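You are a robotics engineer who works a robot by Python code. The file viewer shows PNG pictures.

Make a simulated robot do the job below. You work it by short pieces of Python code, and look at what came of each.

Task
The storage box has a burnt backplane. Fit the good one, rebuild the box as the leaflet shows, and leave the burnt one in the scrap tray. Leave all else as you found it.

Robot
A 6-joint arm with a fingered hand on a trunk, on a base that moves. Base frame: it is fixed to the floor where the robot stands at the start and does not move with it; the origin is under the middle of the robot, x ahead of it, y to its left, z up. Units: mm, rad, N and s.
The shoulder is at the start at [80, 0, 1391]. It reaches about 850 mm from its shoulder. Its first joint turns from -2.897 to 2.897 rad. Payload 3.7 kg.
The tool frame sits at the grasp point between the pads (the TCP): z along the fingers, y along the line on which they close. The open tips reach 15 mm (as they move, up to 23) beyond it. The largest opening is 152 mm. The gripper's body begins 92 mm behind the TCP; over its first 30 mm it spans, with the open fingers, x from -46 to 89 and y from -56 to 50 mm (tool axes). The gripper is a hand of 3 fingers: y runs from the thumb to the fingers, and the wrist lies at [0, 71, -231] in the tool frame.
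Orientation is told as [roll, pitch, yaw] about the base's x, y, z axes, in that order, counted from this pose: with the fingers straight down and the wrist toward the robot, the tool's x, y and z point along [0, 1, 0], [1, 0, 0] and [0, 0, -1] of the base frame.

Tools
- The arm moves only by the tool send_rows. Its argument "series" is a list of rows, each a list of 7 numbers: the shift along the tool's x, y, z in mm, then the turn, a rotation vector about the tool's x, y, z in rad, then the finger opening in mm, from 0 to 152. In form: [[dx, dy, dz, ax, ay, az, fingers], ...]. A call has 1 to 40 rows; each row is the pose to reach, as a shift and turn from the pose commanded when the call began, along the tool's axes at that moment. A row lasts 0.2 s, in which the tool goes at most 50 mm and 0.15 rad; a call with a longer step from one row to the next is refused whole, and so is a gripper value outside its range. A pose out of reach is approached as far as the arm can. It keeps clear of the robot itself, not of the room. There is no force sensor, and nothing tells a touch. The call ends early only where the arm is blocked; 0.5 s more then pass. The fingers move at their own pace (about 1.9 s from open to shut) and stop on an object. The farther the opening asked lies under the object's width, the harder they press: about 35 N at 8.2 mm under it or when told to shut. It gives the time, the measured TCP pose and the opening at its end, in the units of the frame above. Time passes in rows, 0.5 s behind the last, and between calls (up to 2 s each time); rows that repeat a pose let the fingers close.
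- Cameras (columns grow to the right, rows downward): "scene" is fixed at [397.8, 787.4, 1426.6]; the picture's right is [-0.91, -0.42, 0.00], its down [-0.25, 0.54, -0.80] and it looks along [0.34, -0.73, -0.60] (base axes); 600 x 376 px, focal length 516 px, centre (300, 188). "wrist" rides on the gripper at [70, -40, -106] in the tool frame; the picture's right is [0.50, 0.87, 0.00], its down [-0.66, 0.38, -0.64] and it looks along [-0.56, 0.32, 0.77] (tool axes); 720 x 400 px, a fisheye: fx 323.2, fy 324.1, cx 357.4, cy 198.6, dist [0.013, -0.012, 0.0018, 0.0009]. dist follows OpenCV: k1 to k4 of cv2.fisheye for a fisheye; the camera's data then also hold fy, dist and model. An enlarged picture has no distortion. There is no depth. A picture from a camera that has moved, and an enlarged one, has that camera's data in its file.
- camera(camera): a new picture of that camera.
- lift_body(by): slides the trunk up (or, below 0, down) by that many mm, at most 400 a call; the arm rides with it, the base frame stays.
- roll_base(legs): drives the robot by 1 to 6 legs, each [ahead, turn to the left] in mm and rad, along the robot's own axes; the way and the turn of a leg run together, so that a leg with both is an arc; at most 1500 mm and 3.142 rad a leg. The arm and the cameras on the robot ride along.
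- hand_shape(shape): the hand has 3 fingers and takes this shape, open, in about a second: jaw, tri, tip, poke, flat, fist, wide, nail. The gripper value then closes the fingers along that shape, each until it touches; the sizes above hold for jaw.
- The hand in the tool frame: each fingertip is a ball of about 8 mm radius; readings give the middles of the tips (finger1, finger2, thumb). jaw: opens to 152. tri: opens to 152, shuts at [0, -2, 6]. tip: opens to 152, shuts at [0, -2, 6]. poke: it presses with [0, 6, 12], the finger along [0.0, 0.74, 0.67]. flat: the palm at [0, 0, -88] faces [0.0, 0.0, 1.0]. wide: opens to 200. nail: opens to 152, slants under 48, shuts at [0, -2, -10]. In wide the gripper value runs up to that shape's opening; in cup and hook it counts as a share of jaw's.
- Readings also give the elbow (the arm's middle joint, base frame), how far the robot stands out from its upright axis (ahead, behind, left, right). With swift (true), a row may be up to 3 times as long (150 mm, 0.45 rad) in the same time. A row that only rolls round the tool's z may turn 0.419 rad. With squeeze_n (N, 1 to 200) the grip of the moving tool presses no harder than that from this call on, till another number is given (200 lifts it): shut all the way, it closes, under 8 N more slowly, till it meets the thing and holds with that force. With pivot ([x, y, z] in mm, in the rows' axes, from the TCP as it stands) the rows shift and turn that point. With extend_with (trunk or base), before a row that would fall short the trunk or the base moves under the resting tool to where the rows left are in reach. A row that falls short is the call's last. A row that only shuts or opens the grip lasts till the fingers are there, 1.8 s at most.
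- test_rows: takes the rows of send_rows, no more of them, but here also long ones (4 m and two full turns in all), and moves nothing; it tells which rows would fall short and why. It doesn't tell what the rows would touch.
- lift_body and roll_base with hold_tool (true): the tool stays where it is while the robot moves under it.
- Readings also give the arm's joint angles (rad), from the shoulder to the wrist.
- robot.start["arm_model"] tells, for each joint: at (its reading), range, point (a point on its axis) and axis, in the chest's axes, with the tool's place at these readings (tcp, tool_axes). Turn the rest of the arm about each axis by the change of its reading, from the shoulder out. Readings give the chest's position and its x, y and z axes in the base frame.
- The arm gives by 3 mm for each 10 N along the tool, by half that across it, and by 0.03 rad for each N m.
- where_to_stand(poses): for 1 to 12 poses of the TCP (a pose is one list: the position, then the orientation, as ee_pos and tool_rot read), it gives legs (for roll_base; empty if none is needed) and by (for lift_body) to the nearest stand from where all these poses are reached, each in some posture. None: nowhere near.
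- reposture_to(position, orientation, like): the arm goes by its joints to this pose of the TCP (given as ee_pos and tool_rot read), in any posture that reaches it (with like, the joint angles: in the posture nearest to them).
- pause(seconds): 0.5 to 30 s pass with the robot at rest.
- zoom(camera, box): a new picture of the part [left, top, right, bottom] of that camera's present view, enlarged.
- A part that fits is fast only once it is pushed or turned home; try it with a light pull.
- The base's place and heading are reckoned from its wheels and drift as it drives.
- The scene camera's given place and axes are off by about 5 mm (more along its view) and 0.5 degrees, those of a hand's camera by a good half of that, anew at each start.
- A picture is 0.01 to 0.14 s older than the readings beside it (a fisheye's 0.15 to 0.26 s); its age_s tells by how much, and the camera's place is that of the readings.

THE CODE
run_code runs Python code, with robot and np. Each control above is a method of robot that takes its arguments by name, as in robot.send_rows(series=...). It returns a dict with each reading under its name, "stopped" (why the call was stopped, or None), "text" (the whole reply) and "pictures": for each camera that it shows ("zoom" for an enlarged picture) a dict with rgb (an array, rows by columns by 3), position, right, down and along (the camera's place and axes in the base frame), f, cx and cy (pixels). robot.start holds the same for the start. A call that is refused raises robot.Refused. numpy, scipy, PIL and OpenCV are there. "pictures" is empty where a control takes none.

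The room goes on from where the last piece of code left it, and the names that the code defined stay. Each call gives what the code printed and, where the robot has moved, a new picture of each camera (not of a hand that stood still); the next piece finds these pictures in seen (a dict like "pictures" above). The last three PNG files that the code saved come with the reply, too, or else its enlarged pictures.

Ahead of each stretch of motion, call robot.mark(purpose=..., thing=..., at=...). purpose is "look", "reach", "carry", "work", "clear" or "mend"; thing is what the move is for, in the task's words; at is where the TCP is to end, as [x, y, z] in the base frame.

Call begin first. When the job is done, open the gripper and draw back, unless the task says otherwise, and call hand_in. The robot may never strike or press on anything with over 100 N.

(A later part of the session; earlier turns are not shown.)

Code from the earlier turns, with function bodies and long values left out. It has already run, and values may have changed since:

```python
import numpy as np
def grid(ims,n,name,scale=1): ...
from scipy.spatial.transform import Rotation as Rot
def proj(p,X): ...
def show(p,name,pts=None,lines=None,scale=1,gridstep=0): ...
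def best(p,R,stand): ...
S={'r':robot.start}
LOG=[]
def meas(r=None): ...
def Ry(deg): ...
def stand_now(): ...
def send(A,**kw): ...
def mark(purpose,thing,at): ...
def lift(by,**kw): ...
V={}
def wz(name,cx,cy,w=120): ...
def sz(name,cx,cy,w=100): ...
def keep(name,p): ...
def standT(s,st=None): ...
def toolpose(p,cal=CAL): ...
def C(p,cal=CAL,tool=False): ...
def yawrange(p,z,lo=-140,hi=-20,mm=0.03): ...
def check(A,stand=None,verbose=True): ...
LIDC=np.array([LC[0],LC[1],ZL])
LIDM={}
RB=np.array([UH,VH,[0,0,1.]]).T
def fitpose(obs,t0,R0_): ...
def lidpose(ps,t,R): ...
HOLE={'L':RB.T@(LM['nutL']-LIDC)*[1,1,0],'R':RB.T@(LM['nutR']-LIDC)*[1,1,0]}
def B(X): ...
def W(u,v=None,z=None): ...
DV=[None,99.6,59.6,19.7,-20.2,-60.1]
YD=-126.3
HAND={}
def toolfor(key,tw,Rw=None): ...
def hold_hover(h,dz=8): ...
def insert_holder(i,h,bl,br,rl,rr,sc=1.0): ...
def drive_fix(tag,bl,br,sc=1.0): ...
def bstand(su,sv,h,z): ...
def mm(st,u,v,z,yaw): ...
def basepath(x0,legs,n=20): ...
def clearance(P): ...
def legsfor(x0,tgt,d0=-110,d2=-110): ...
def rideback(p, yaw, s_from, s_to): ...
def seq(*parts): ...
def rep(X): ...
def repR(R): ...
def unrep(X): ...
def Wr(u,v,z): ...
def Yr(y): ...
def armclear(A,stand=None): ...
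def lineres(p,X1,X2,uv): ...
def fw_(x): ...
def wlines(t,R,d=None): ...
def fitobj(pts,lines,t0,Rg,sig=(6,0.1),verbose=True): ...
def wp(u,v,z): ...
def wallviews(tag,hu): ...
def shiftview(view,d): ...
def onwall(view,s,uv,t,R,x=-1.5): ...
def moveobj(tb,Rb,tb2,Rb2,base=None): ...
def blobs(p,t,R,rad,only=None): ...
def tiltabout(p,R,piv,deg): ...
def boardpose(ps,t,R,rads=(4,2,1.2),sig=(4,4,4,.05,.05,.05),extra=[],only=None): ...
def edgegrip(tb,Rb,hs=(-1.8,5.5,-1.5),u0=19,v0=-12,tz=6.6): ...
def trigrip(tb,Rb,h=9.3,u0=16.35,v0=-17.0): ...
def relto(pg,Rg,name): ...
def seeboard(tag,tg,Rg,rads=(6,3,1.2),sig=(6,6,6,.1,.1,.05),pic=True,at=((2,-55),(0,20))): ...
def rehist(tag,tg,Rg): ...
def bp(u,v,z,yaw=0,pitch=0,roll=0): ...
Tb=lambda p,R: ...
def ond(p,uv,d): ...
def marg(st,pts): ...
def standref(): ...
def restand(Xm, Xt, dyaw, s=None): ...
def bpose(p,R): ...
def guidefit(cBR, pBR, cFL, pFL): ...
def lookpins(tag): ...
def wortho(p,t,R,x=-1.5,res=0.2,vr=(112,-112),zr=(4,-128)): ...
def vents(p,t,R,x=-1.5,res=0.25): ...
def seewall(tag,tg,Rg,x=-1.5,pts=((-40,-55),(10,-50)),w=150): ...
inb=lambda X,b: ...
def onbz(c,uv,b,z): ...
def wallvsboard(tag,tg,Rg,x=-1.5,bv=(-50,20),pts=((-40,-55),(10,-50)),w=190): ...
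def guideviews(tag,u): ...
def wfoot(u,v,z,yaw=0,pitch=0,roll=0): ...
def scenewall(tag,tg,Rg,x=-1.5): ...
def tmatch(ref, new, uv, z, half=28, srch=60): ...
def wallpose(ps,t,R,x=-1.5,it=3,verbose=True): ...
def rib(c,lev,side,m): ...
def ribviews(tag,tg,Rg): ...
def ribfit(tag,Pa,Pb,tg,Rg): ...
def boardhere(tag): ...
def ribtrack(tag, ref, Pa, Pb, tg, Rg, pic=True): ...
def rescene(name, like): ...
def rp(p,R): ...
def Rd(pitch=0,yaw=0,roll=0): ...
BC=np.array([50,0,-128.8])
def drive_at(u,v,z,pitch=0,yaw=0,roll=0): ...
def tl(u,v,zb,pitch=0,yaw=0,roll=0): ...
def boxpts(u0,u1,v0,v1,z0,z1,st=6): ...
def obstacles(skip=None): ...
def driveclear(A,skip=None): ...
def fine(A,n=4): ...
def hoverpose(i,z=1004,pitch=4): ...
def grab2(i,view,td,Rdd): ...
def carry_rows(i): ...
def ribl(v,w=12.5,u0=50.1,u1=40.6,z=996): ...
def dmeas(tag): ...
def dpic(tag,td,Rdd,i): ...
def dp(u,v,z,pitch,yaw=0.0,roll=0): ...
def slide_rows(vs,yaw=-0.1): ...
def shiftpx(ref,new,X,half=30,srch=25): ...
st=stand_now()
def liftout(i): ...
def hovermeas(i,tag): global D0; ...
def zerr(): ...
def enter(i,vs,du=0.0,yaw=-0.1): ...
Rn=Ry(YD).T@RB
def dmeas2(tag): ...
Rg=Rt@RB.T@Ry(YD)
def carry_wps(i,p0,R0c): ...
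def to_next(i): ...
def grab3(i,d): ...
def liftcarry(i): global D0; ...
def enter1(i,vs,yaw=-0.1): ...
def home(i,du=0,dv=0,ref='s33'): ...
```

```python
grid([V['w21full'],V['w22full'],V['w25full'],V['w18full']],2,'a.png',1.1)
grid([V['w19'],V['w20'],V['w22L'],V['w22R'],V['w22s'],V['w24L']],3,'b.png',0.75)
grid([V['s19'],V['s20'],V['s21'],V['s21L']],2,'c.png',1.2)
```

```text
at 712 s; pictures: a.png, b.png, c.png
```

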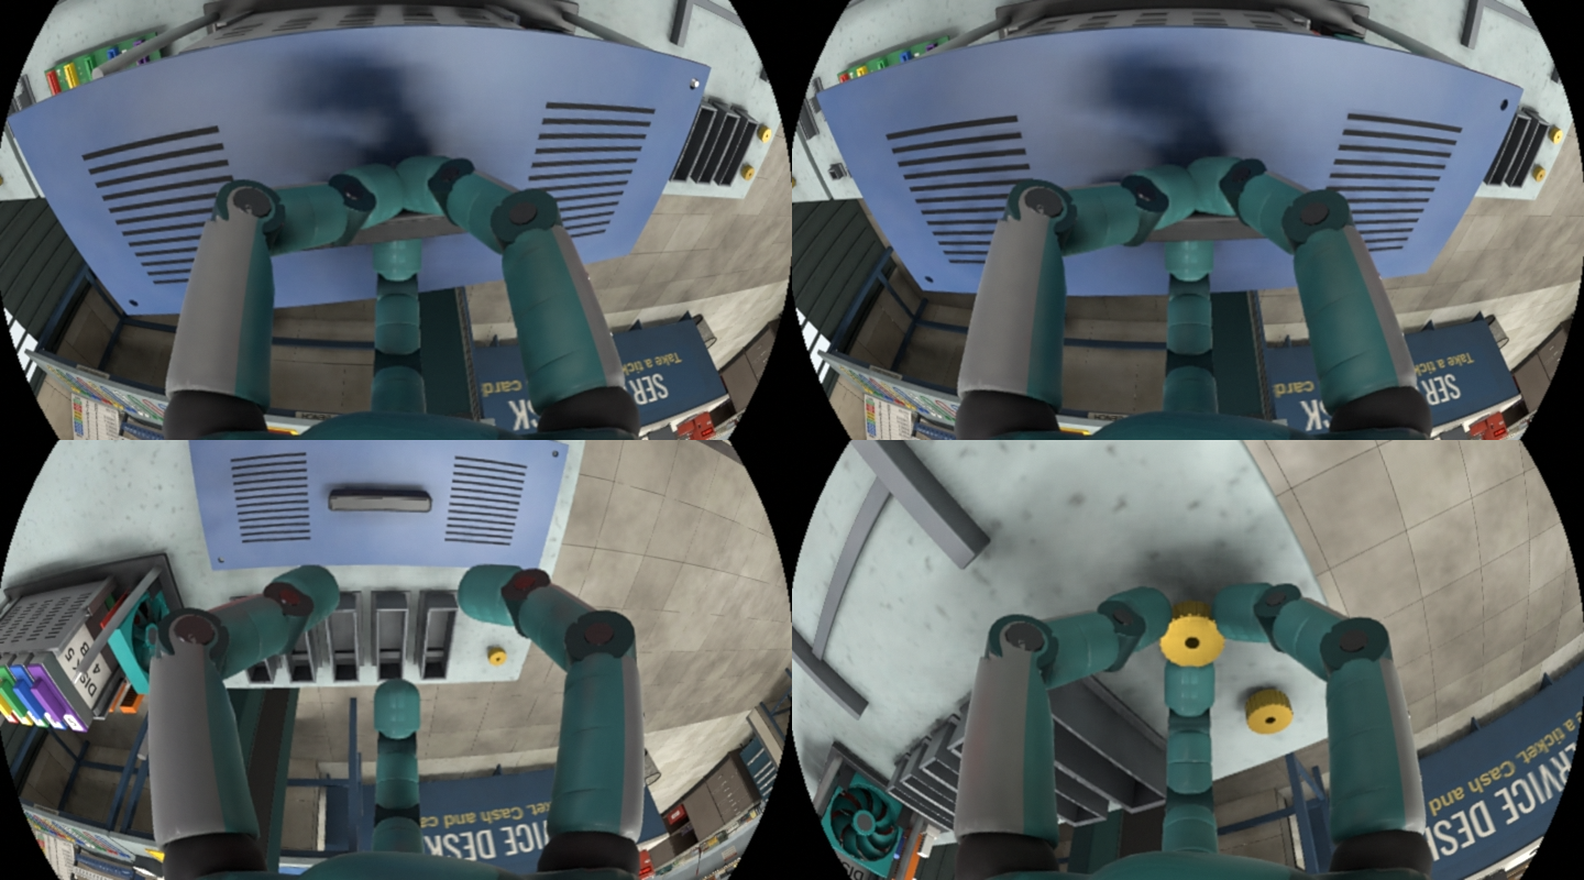

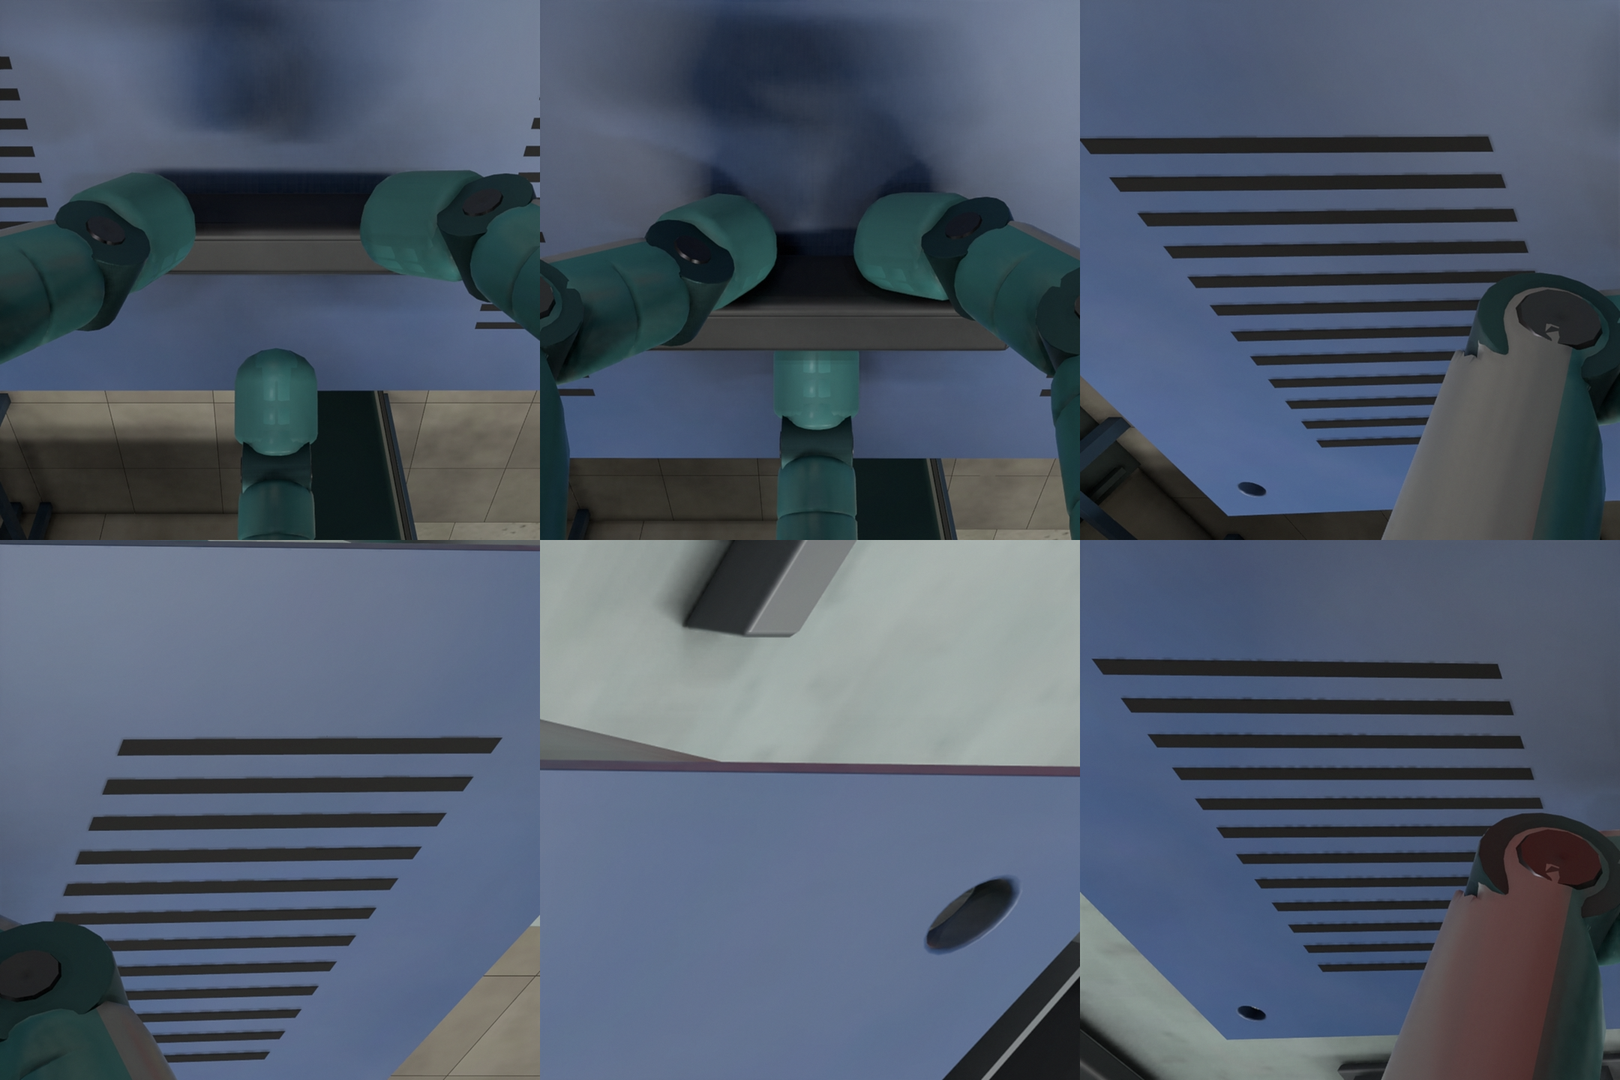

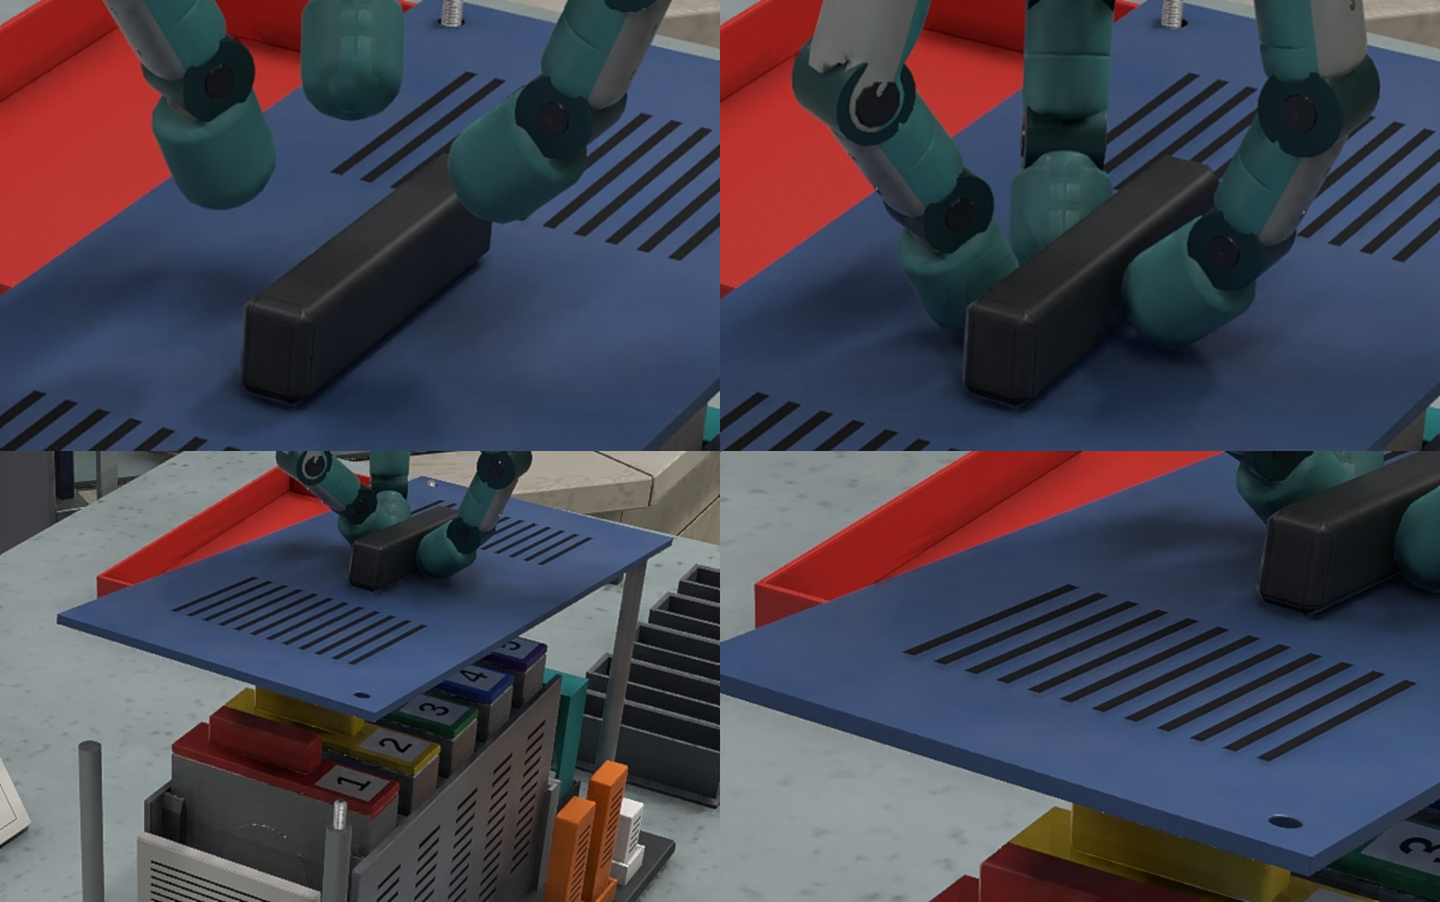

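```python
Rl=Rd(0,-1.5);tlid=np.array([715.8,-390.8,879.7])
tl25,Rl25=lidpose([C('w25L'),C('w25R')],tlid,Rl)
for a,g in (('w24',(tl25,Rl25)),('w23',(tl25+[0,0,18.5],Rl25))):
    t,R=lidpose([C(a+'L'),C(a+'R')],*g);tp,Rp=toolpose(V[a+'L'])
    print(a,'tcp in lid',R.T@(tp-t),'tool rel',np.degrees(Rot.from_matrix(R.T@Rp@Ry(YD).T@RB).as_rotvec()))
    if a=='w24': HAND['lid']=(Rp.T@(t-tp),Rp.T@R)
print(B(tl25))
st=stand_now()
Pg,Rg=toolfor('lid',tl25,Rl25);print(B(Pg))
for tz in (1473,1330,1300,1276,1250):
    print(tz,[(dz,[float(x) for x in (round(best(rep(Pg+[0,0,dz]),repR(Rg),st[:3]+(tz,))[1],2),)]) for dz in (0,30,60,190,230)])
for tz in (1473,1450,1421,1400):
    P,R=toolfor('lid',W(0,0,1042.3),RB);print(tz,[float(round(best(rep(P+[0,0,dz]),repR(R),st[:3]+(tz,))[1],2)) for dz in (0,15,40)])
```

```text
lid [ 716.42 -390.57  880.37] tilt about u,v,z [ 0.15  0.1  -1.61] n 48 rms 0.34
lid [ 713.97 -389.54  880.46] tilt about u,v,z [ 0.06 -0.07 -0.99] n 31 rms 0.42
w24 tcp in lid [10.71 -0.41 20.36] tool rel [-3.75  2.19  2.32]
Traceback (most recent call last):
  File "code313", line 4, in <module>
    t,R=lidpose([C(a+'L'),C(a+'R')],*g);tp,Rp=toolpose(V[a+'L'])
        ~~~~~~~^^^^^^^^^^^^^^^^^^^^^^^^
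  File "code65", line 31, in lidpose
    t,R,e=fitpose(obs,t,R)
          ~~~~~~~^^^^^^^^^
  File "code65", line 15, in fitpose
    s=least_squares(f,np.zeros(6),x_scale=[1,1,1,.01,.01,.01],loss='soft_l1',f_scale=1.5);x=s.x
  File "code65", line 14, in f
    R=rv(x[3:])@R0_;return np.concatenate([proj(p,t0+x[:3]+R@m)-uv for p,m,uv in obs])
                           ~~~~~~~~~~~~~~^^^^^^^^^^^^^^^^^^^^^^^^^^^^^^^^^^^^^^^^^^^^^
ValueError: need at least one array to concatenate
at 712 s; pictures: none, as the robot has not moved
```

```python
print(B(tl25))
HAND['lid']=(Rn@[-10,0,-18.5],Rn.copy())
st=stand_now()
Pg,Rg=toolfor('lid',tl25,Rl25);print(B(Pg))
for tz in (1473,1400,1330,1300,1276,1250):
    print(tz,[(dz,float(round(best(rep(Pg+[0,0,dz]),repR(Rg),st[:3]+(tz,))[1],2))) for dz in (0,30,60,120,190,230)])
for tz in (1473,1450,1421,1400):
    P,R=toolfor('lid',W(0,0,1042.3),RB);print(tz,[float(round(best(rep(P+[0,0,dz]),repR(R),st[:3]+(tz,))[1],2)) for dz in (0,15,40)])
for tz in (1473,1450,1437,1420,1400):
    print(tz,'N1',yawrange(Wr(-88.8,-569.2,876),tz,-200,-100),'N2',yawrange(Wr(-17,-566.8,876),tz,-200,-100),'L',yawrange(Wr(-60.5,161.6,1060),tz,-200,-20),yawrange(Wr(-60.5,161.6,1075),tz,-200,-20),'R',yawrange(Wr(60.5,-162.6,1060),tz,-200,-20),yawrange(Wr(60.5,-162.6,1075),tz,-200,-20))
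```

```text
[ 121.02 -411.58  880.37]
[ 131.05 -411.91  898.85]
1473 [(0, -9.0), (30, -9.0), (60, -9.0), (120, -9.0), (190, 0.4), (230, 0.44)]
1400 [(0, -9.0), (30, -9.0), (60, -9.0), (120, 0.42), (190, 0.36), (230, 0.28)]
1330 [(0, -9.0), (30, -9.0), (60, 0.49), (120, 0.36), (190, 0.24), (230, 0.19)]
1300 [(0, -9.0), (30, 0.49), (60, 0.43), (120, 0.3), (190, 0.2), (230, 0.16)]
1276 [(0, 0.45), (30, 0.45), (60, 0.37), (120, 0.26), (190, 0.18), (230, 0.15)]
1250 [(0, 0.46), (30, 0.38), (60, 0.32), (120, 0.22), (190, 0.16), (230, 0.14)]
1473 [0.4, 0.38, 0.35]
1450 [0.37, 0.36, 0.33]
1421 [0.34, 0.33, 0.3]
1400 [0.32, 0.31, 0.28]
1473 N1 [(-200, -131)] N2 [(-200, -174)] L [(-200, -146), (-129, -64)] [(-200, -147), (-129, -60)] R [(-200, -183), (-163, -59)] [(-200, -183), (-163, -68)]
1450 N1 [(-200, -116)] N2 [(-200, -158)] L [(-200, -147), (-128, -58)] [(-200, -147), (-128, -55)] R [(-200, -183), (-163, -71)] [(-200, -184), (-162, -76)]
1437 N1 [(-200, -108)] N2 [(-200, -151)] L [(-200, -147), (-128, -56)] [(-200, -147), (-128, -53)] R [(-200, -184), (-163, -76)] [(-200, -184), (-162, -80)]
1420 N1 [(-200, -101)] N2 [(-200, -142)] L [(-200, -147), (-128, -52)] [(-200, -148), (-128, -50)] R [(-200, -184), (-162, -81)] [(-200, -184), (-162, -85)]
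1400 N1 [(-200, -101)] N2 [(-200, -132)] L [(-200, -148), (-128, -49)] [(-200, -148), (-127, -47)] R [(-200, -185), (-162, -86)] [(-200, -185), (-161, -90)]
at 712 s; pictures: none, as the robot has not moved
```

```python
p0,R0c=S['cmd'][0].copy(),S['cmd'][1].copy()
Pl,Rlg=rp(Pg,Rg);hov=Pl+[0,0,32]
up=np.array([p0[0],p0[1],1062.])
A=seq(('g',24),('m',[(up,R0c),(Wr(5,50,1082),Yr(YD),30),(Wr(70,-170,1108),Yr(YD-1),48),(hov+[0,0,193],Rlg,48)],dict(v=44,blend=0.5)))
assert check(A);print(armclear(A))
mark('clear','drive 1',up);send(A[:3])
mark('reach','lid',Pl);send(A[3:])
lift(-193)
keep('wl1',robot.camera(camera='wrist')['pictures']['wrist']);c=C('wl1')
for n,v in (('L',100),('R',-100)):
    wz('wl1'+n,*proj(c,tl25+Rl25@np.array([12,v,0])),200)
tl1,Rl1=lidpose([C('wl1L'),C('wl1R')],tl25,Rl25);tp,Rp=toolpose(V['wl1L'])
print(B(tl1),'tcp in lid',Rl1.T@(tp-tl1),'tool rel',np.degrees(Rot.from_matrix(Rl1.T@Rp@Ry(YD).T@RB).as_rotvec()))
grid([show(C('wl1'+n),None,pts=[tl1+Rl1@m for m in LIDM.values()]) for n in 'LR'],2,'a.png')
```

```text
rows 16 min margin 0.29 at 1 max joint step 0.17
(241, 5, (-60, -162, 1038), [-225.0, -186.0, 1227.0])
t 714.4  pos [ 652.9  114.9 1074.5] yaw -125.6 err [-0.8 -0.4  2. ] [ 0.2  0.1 -0.2] gap 27.6 trunk 1473.3
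t 717.6  pos [ 737.9 -383.7 1126.2] yaw -127.0 err [ 0.4 -2.5  2.3] [-0.   0.1  0.2] gap 47.9 trunk 1473.3
t 720.3  pos [ 737.1 -383.5  933.8] yaw -126.9 err [-0.4 -2.3  2.9] [-0.   0.1  0.3] gap 47.9 trunk 1280.4
lid [ 716.31 -390.53  880.49] tilt about u,v,z [ 0.05  0.09 -1.42] n 24 rms 0.27
[ 120.9  -411.55  880.49] tcp in lid [ 9.47 -1.74 53.13] tool rel [0.09 0.1  0.03]
at 720 s; pictures: scene, wrist, a.png
```

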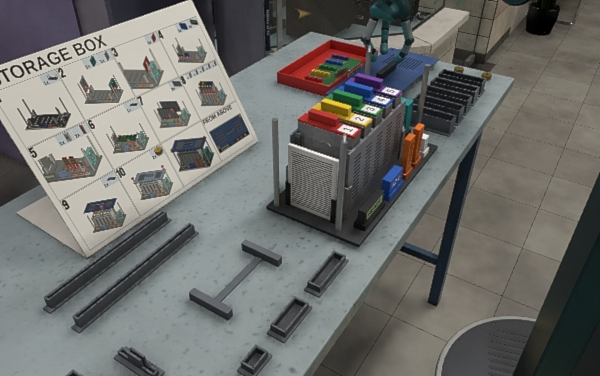

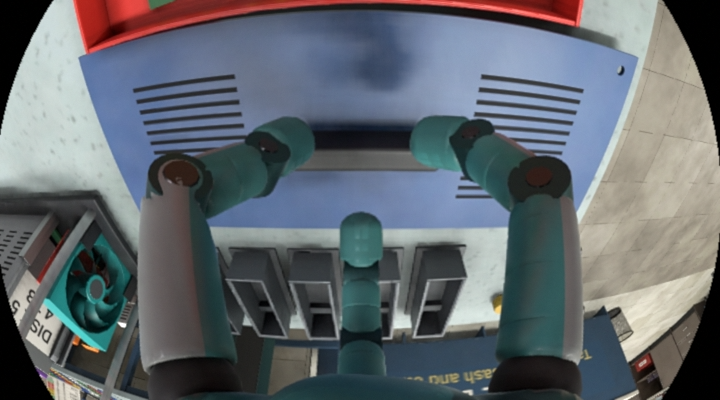

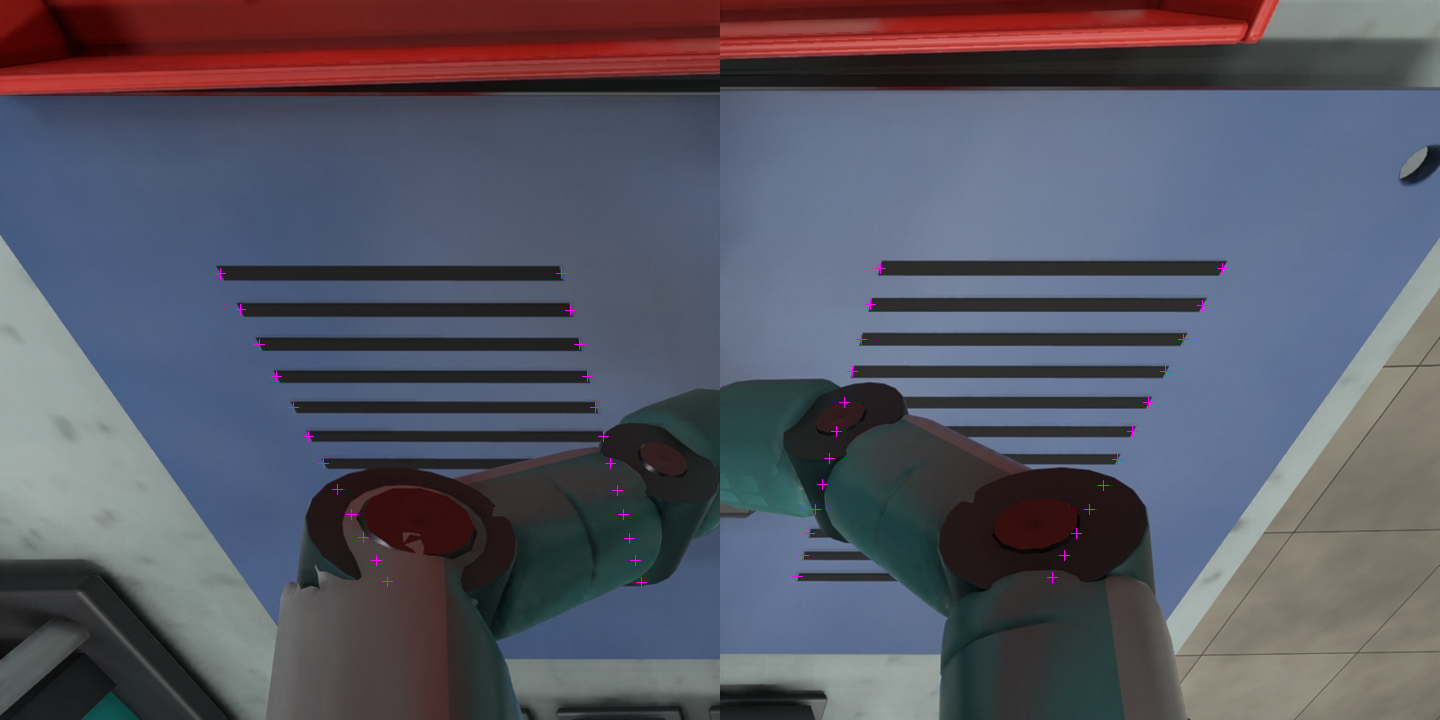

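```python
pc=S['cmd'][0]+repR(Rl1)@[-0.8,1.7,-34.6]
A=seq(('m',[(pc+[0,0,0.4],None,44)],dict(v=13)),('m',[(pc,)]),('g',8),('g',8));assert check(A)
send(A,squeeze_n=25)
def lidmeas(tag,tg,Rg,pic=True):
    keep(tag,robot.camera(camera='wrist')['pictures']['wrist']);c=C(tag)
    for n,v in (('L',100),('R',-100)): wz(tag+n,*proj(c,tg+Rg@np.array([8,v,0])),230)
    t,R=lidpose([C(tag+'L'),C(tag+'R')],tg,Rg);tp,Rp=toolpose(V[tag+'L']);HAND['lid']=(Rp.T@(t-tp),Rp.T@R)
    print('lid',B(t).round(1),'in hand',(Rn.T@HAND['lid'][0]).round(1),np.degrees(Rot.from_matrix(Rn.T@HAND['lid'][1]).as_rotvec()).round(2),'holes',B(t+R@HOLE['L']).round(1),B(t+R@HOLE['R']).round(1),S['r']['fingertips'])
    if pic: grid([show(C(tag+n),None,pts=[t+R@m for m in LIDM.values()]+[t+R@HOLE['L'],t+R@HOLE['R']]) for n in 'LR'],2,'a.png')
    return t,R
tl2,Rl2=lidmeas('wl2',tl1,Rl1)
wz('wl2c',362,170,170);show(V['wl2c'],'b.png')
```

```text
rows 7 min margin 0.44 at 4 max joint step 0.05
t 723.6  pos [ 735.5 -379.5  898.9] yaw -126.9 err [-1.3 -0.1  2.6] [0.1 0.2 0.3] gap 22.4 trunk 1279.6
lid [ 716.23 -389.52  881.77] tilt about u,v,z [ 0.07 -0.14 -1.56] n 33 rms 0.35
lid [ 120.7 -410.6  881.8] in hand [ -7.7  -0.2 -16.9] [-0.11 -0.44 -0.21] holes [  64.9 -247.1  881.8] [ 176.6 -574.   881.7] [[9.9, 6.4, 2.2], [-18.4, 11.3, 6.6], [0.4, -11.4, 2.3]]
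at 724 s; pictures: scene, wrist, a.png, b.png
```

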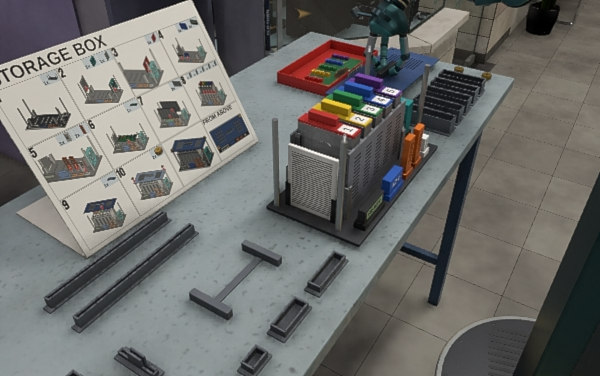

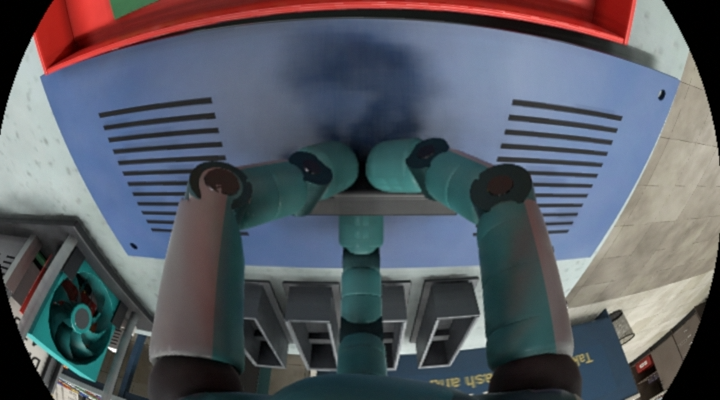

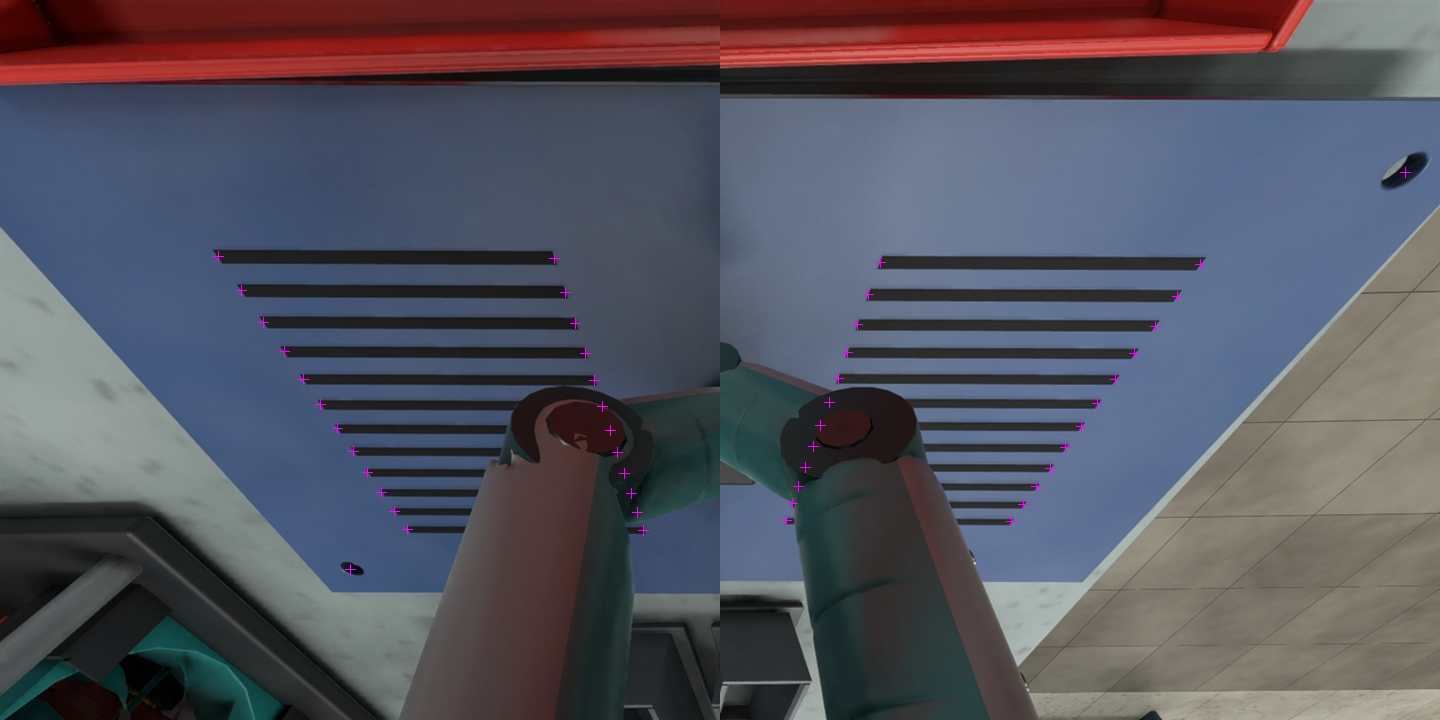

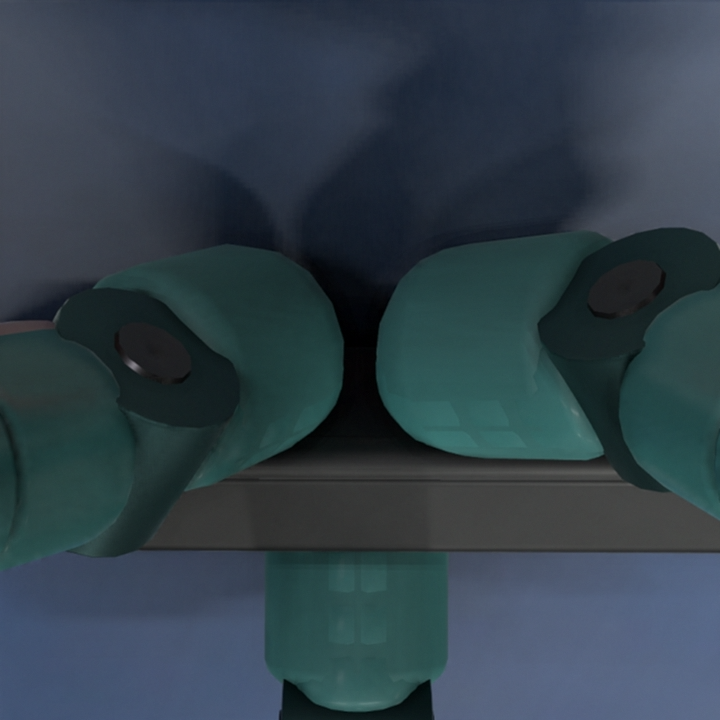

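```python
p0=S['cmd'][0].copy()
mark('carry','lid',rp(*toolfor('lid',W(0,0,1042.3),RB))[0])
send([(p0+[0,0,z],S['cmd'][1],8) for z in (4,9,15,20,20.4)])
def lidguess(): 
    tp,Rp=meas();tp,Rp=unrep(tp),standT(S['stand'])[0]@Rp;th,Rh=HAND['lid'];return tp+Rp@th,Rp@Rh
tl3,Rl3=lidmeas('wl3',*lidguess())
x=np.degrees(Rot.from_matrix(Rn.T@HAND['lid'][1]).as_rotvec())
if np.abs(x).max()<4:
    lift(188);tl4,Rl4=lidmeas('wl4',*lidguess())
```

```text
t 725.0  pos [ 735.7 -381.   918.2] yaw -126.9 err [-1.1 -1.6  1.5] [0.1 0.2 0.3] gap 21.7 trunk 1279.6
lid [ 716.77 -389.97  895.54] tilt about u,v,z [-0.6  -5.56 -4.32] n 5 rms 0.01
lid [ 121.3 -410.9  895.5] in hand [ -7.6   0.6 -23. ] [-0.69 -5.81 -2.92] holes [  73.7 -245.   888.6] [ 168.8 -576.9  902.5] [[7.0, 3.7, 1.4], [-19.8, 10.5, 6.2], [0.0, -6.9, 0.1]]
at 725 s; pictures: scene, wrist, a.png
```

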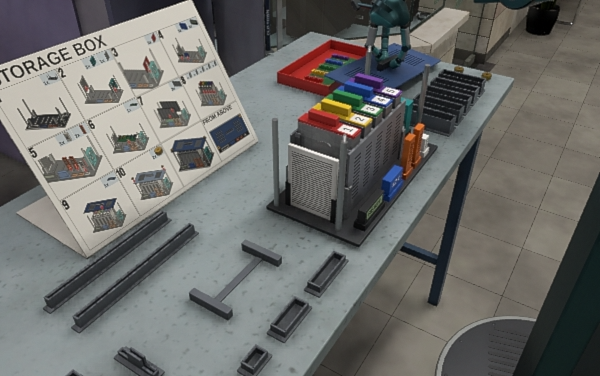

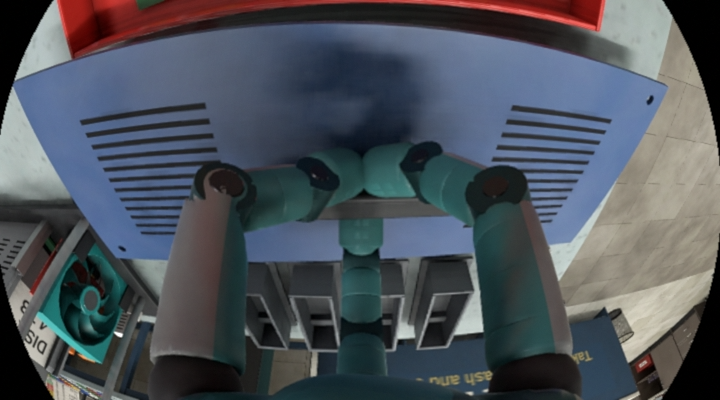

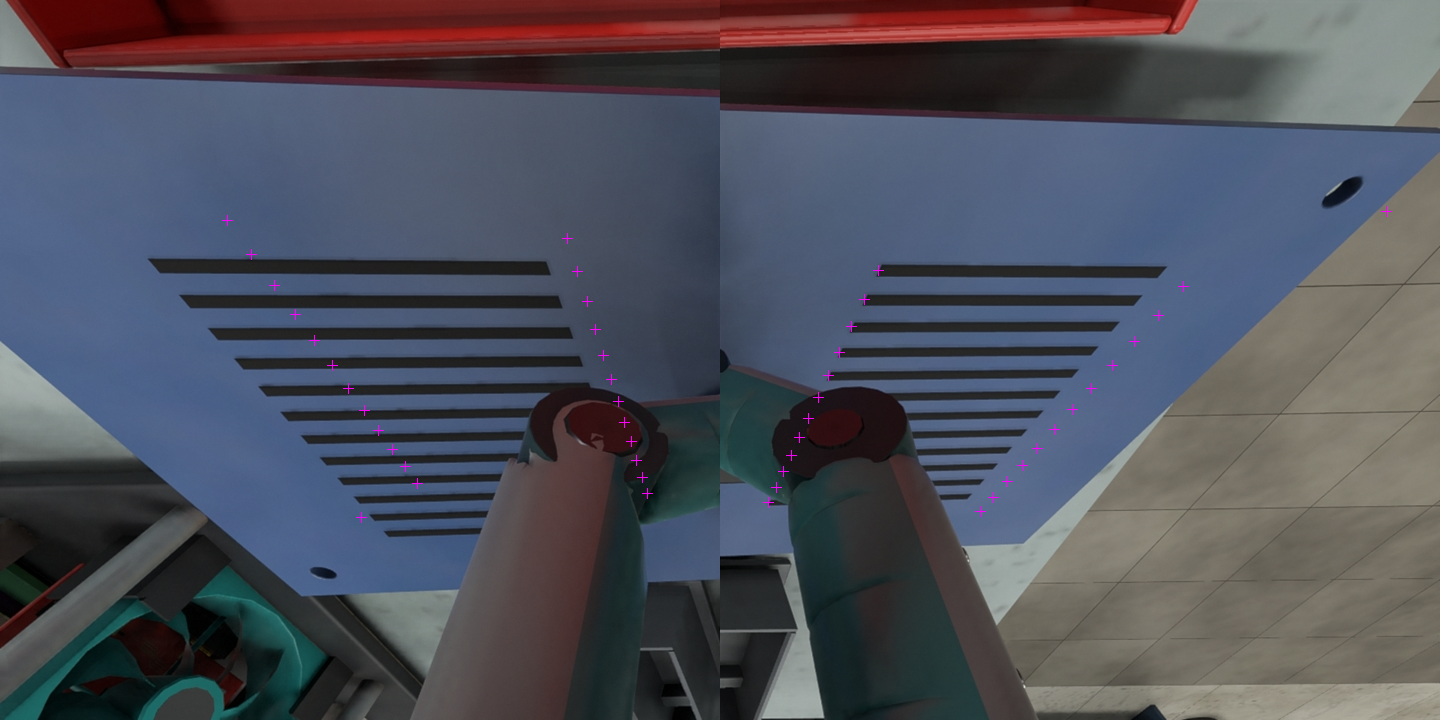

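```python
cL,cR=C('wl3L'),C('wl3R')
obs=[(cL,LIDM['L11'],(155,265)),(cL,LIDM['R11'],(549,269)),(cL,LIDM['L0'],(386,533)),(cL,HOLE['L'],(323,573)),(cR,LIDM['M11'],(160,271)),(cR,LIDM['Q11'],(443,272)),(cR,LIDM['Q0'],(249,496)),(cR,HOLE['R'],(622,191))]
t,R,e=fitpose([(a,b,np.array(c,float)) for a,b,c in obs],tl2+[0,0,19],Rl2);print(e)
tl3,Rl3=lidmeas('wl3',t,R)
sz('sl3',392,62,130);show(V['sl3'],'b.png',scale=2)
wz('wl3c',362,170,170);show(V['wl3c'],'c.png')
```

```text
0.7885952700350889
lid [ 716.07 -390.14  901.75] tilt about u,v,z [ 4.88 -5.9  -4.12] n 33 rms 0.33
lid [ 120.6 -411.2  901.8] in hand [ -8.3   0.4 -16.8] [ 4.79 -6.08 -2.71] holes [  71.7 -245.7  910.1] [ 169.5 -576.7  893.4] [[7.0, 3.7, 1.4], [-19.8, 10.5, 6.2], [0.0, -6.9, 0.1]]
at 725 s; pictures: a.png, b.png, c.png
```

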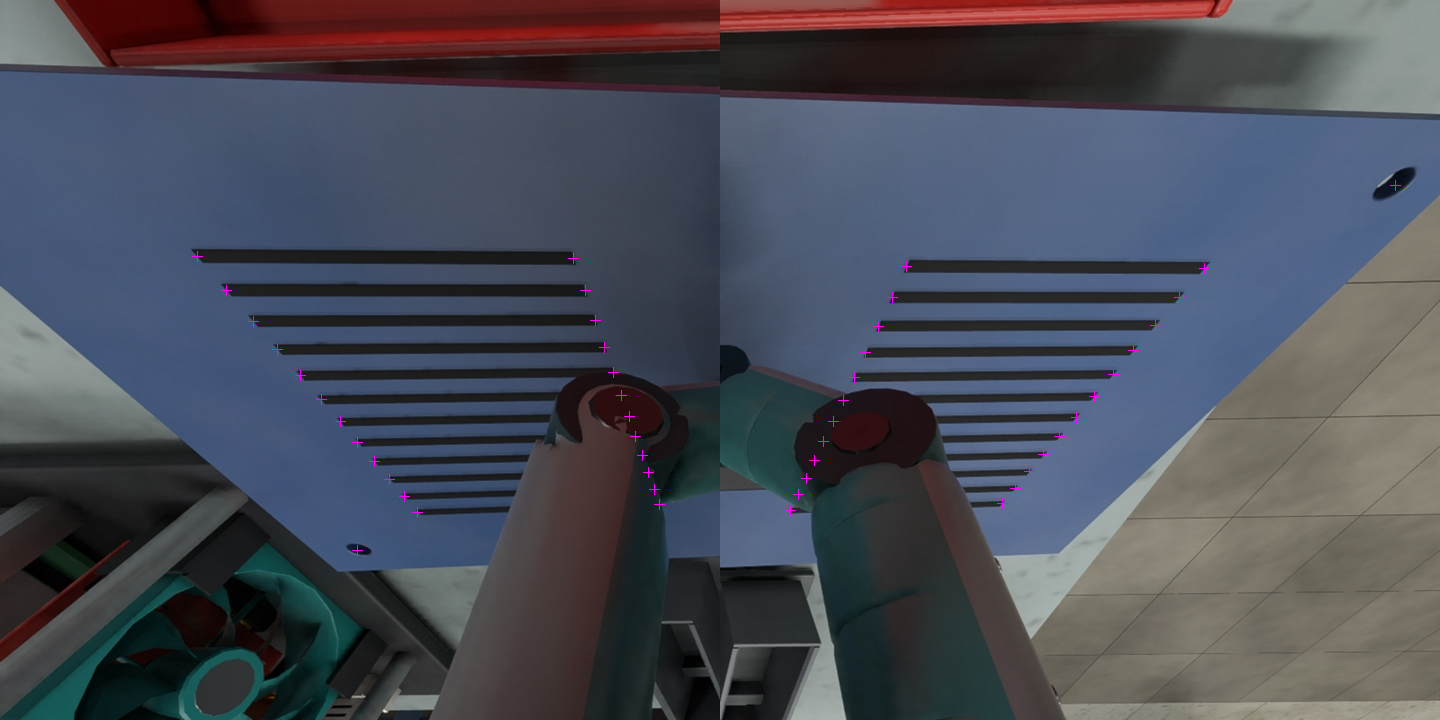

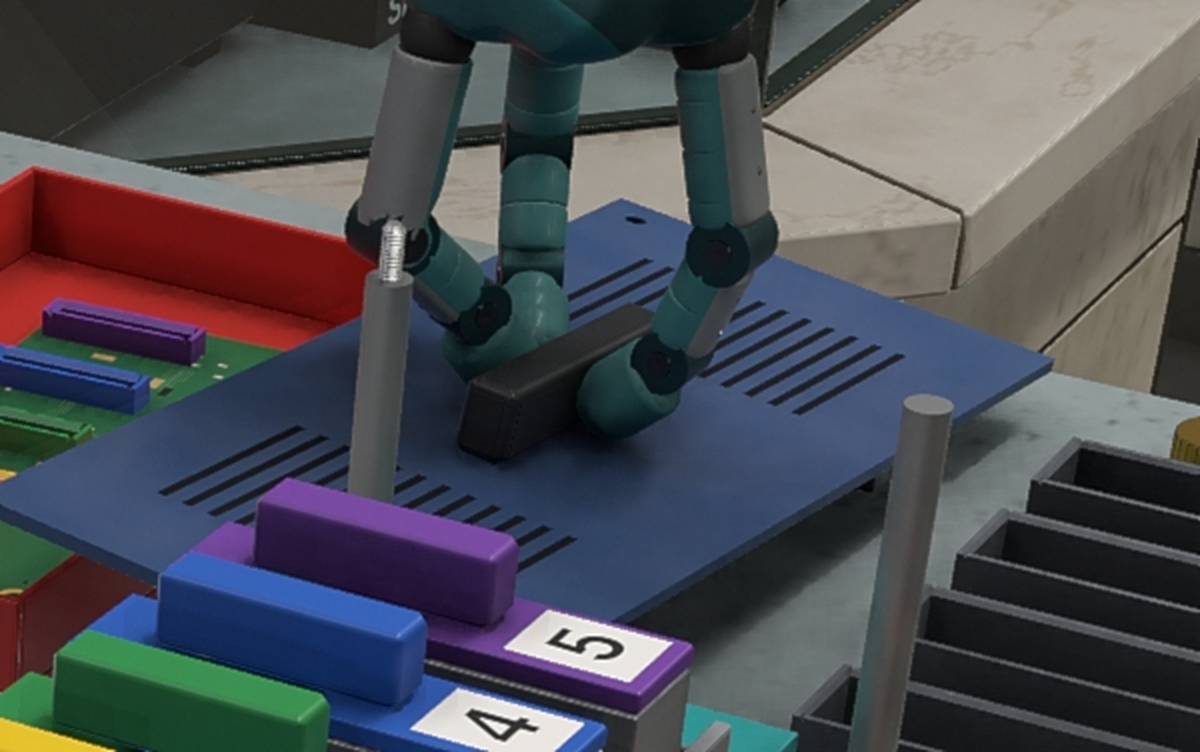

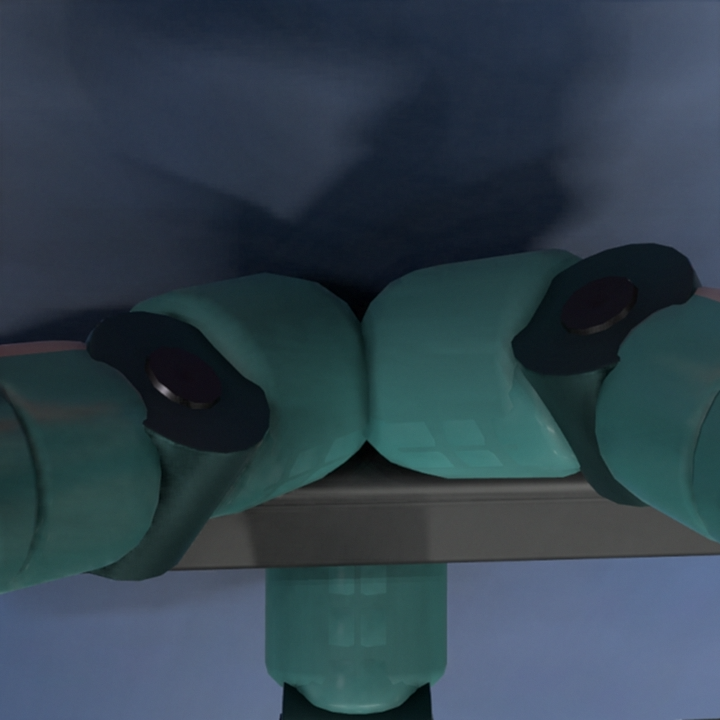

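```python
pc,Rc=moveobj(tl3,Rl3,tl3+[0,0,18],Rd(0,-2))
A=seq(('m',[(pc,Rc)],dict(v=6,w=0.04)));assert check(A);send(A)
tl4,Rl4=lidmeas('wl4',*lidguess())
x=np.degrees(Rot.from_matrix(RB.T@Rl4).as_rotvec())
if np.abs(x[:2]).max()<3:
    lift(178);tl5,Rl5=lidmeas('wl5',*lidguess())
```

```text
rows 5 min margin -9.00 at 3 max joint step 0.17
Traceback (most recent call last):
  File "code319", line 2, in <module>
    A=seq(('m',[(pc,Rc)],dict(v=6,w=0.04)));assert check(A);send(A)
                                                   ~~~~~^^^
AssertionError
at 725 s; pictures: none, as the robot has not moved
```

```python
lift(186);tl5,Rl5=lidmeas('wl5',*lidguess())
def lidat(u,v,z,yaw=0,pitch=0,roll=0): return rp(*toolfor('lid',W(u,v,z),Rd(pitch,yaw,roll)))
def lidclear(A):
    ob=obstacles();out={};th,Rh=HAND['lid'];Rz=standT(S['stand'])[0]
    for n,(p,R,g) in enumerate(A):
        p,R=unrep(p),Rz@R;t,Rr=p+R@th,R@Rh
        for k,X in ob.items():
            L=(X-t)@Rr;d=np.linalg.norm(np.maximum(np.abs(L-[0,0,-2])-[72.5,173.5,2],0),axis=1).min()
            if d<out.get(k,(1e9,))[0]: out[k]=(round(float(d),1),n)
    return {k:v for k,v in out.items() if v[0]<40}
P,R=lidat(0,0,1066)
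A=seq(('m',[lidat(95,-345,1094,-2,-2,2),lidat(50,-220,1092,0,0,0),lidat(2,-15,1084),(P+[0,0,5],R)],dict(v=32,w=0.05,blend=0.6)),('m',[(P+[0,0,0.4],R)],dict(v=5)),('m',[(P,R)]))
check(A);print(lidclear(fine(A)),armclear(A))
```

```text
t 728.0  pos [ 735.8 -380.9 1103.8] yaw -126.9 err [-1.  -1.5  1.1] [0.1 0.2 0.3] gap 21.8 trunk 1466.1
lid [ 716.47 -390.07 1087.29] tilt about u,v,z [ 4.66 -5.88 -4.06] n 33 rms 0.32
lid [ 121.  -411.1 1087.3] in hand [ -8.3   0.3 -16.9] [ 4.52 -6.09 -2.71] holes [  72.  -245.6 1095. ] [ 170.1 -576.5 1079.6] [[7.0, 3.7, 1.4], [-19.8, 10.5, 6.2], [0.0, -6.9, 0.1]]
rows 18 min margin 0.23 at 6 max joint step 0.14
{'postFR': (24.0, 68), 'postBR': (12.0, 68), 'postFL': (12.0, 68), 'postBL': (24.0, 68), 'b5': (28.0, 68), 'b4': (28.0, 68), 'b3': (28.0, 68), 'b2': (28.0, 68), 'b1': (28.0, 68)} (246, 11, (-60, -162, 1038), [-205.0, -193.0, 1239.0])
at 728 s; pictures: scene, wrist, a.png
```

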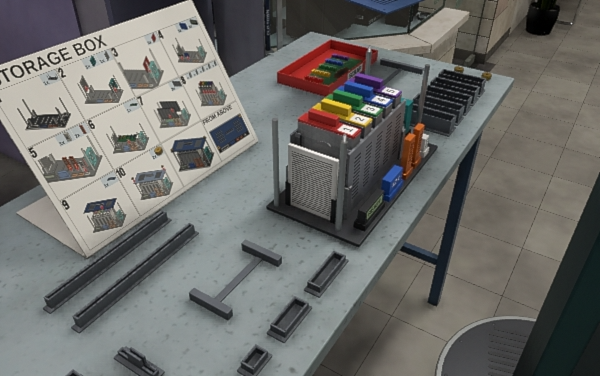

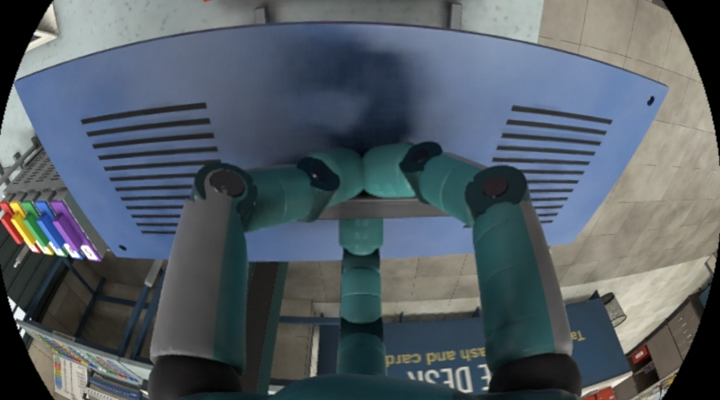

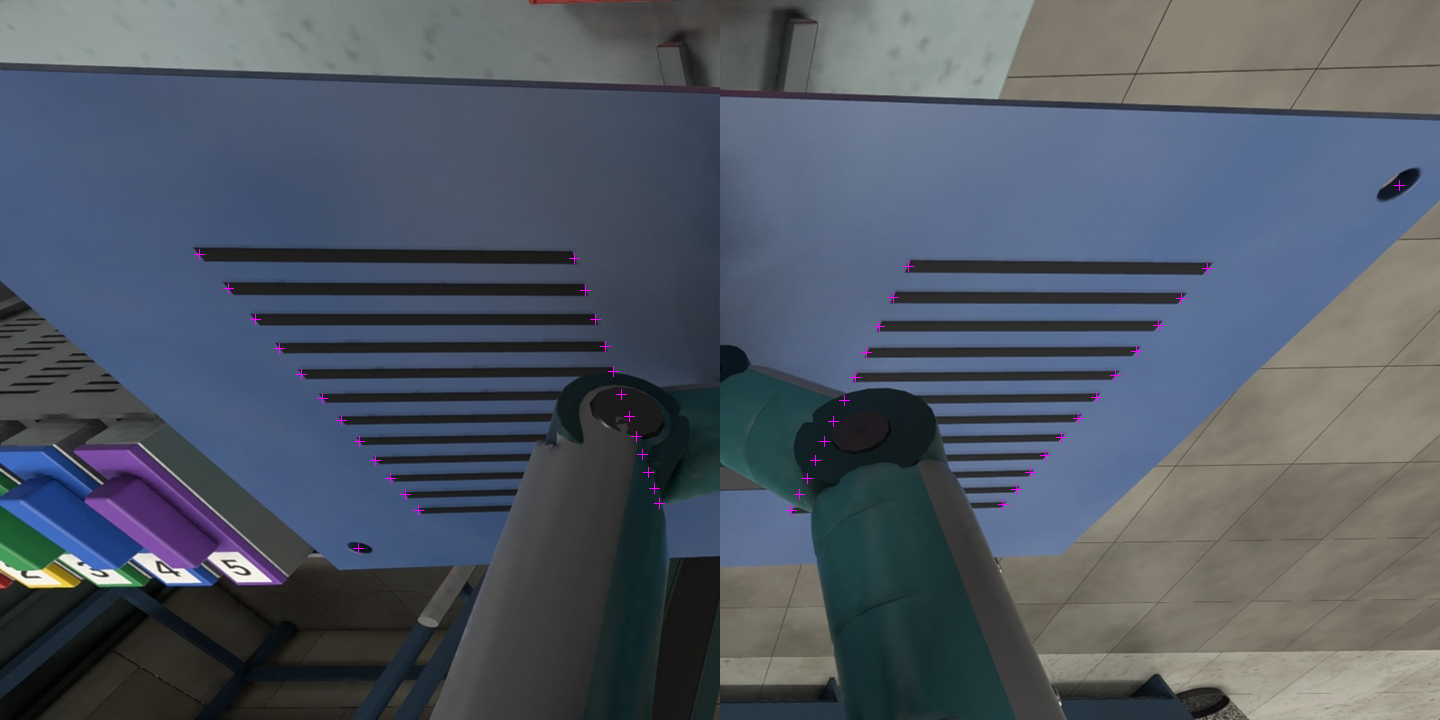

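```python
P,R=lidat(0,0,1078)
A=seq(('m',[lidat(95,-345,1096,-2,-2,2),lidat(50,-220,1096,0,0,0),lidat(2,-15,1090),(P+[0,0,4],R)],dict(v=32,w=0.05,blend=0.6)),('m',[(P+[0,0,0.4],R)],dict(v=5)),('m',[(P,R)]))
assert check(A);send(A)
tl6,Rl6=lidmeas('wl6',*lidguess())
sz('sl6',358,100,190);show(C('sl6'),'b.png',scale=2.4,pts=[tl6+Rl6@HOLE['L'],tl6+Rl6@HOLE['R'],W(-60.5,161.6,1050),W(60.5,-162.6,1050)])
```

```text
rows 18 min margin 0.22 at 6 max joint step 0.14
t 732.0  pos [ 655.4   42.8 1096.5] yaw -122.8 err [-1.8  0.9  2.6] [ 0.1 -0.1 -0.1] gap 21.7 trunk 1465.4
lid [ 639.82   32.7  1080.94] tilt about u,v,z [ 0.19 -0.21  0.03] n 33 rms 0.31
lid [  -1.6    0.7 1080.9] in hand [ -8.2   0.4 -16.9] [ 4.67 -6.22 -2.66] holes [ -61.9  162.6 1081.2] [  58.8 -161.1 1080.6] [[7.0, 3.7, 1.4], [-19.8, 10.5, 6.2], [0.0, -6.9, 0.1]]
at 732 s; pictures: scene, wrist, a.png, b.png
```

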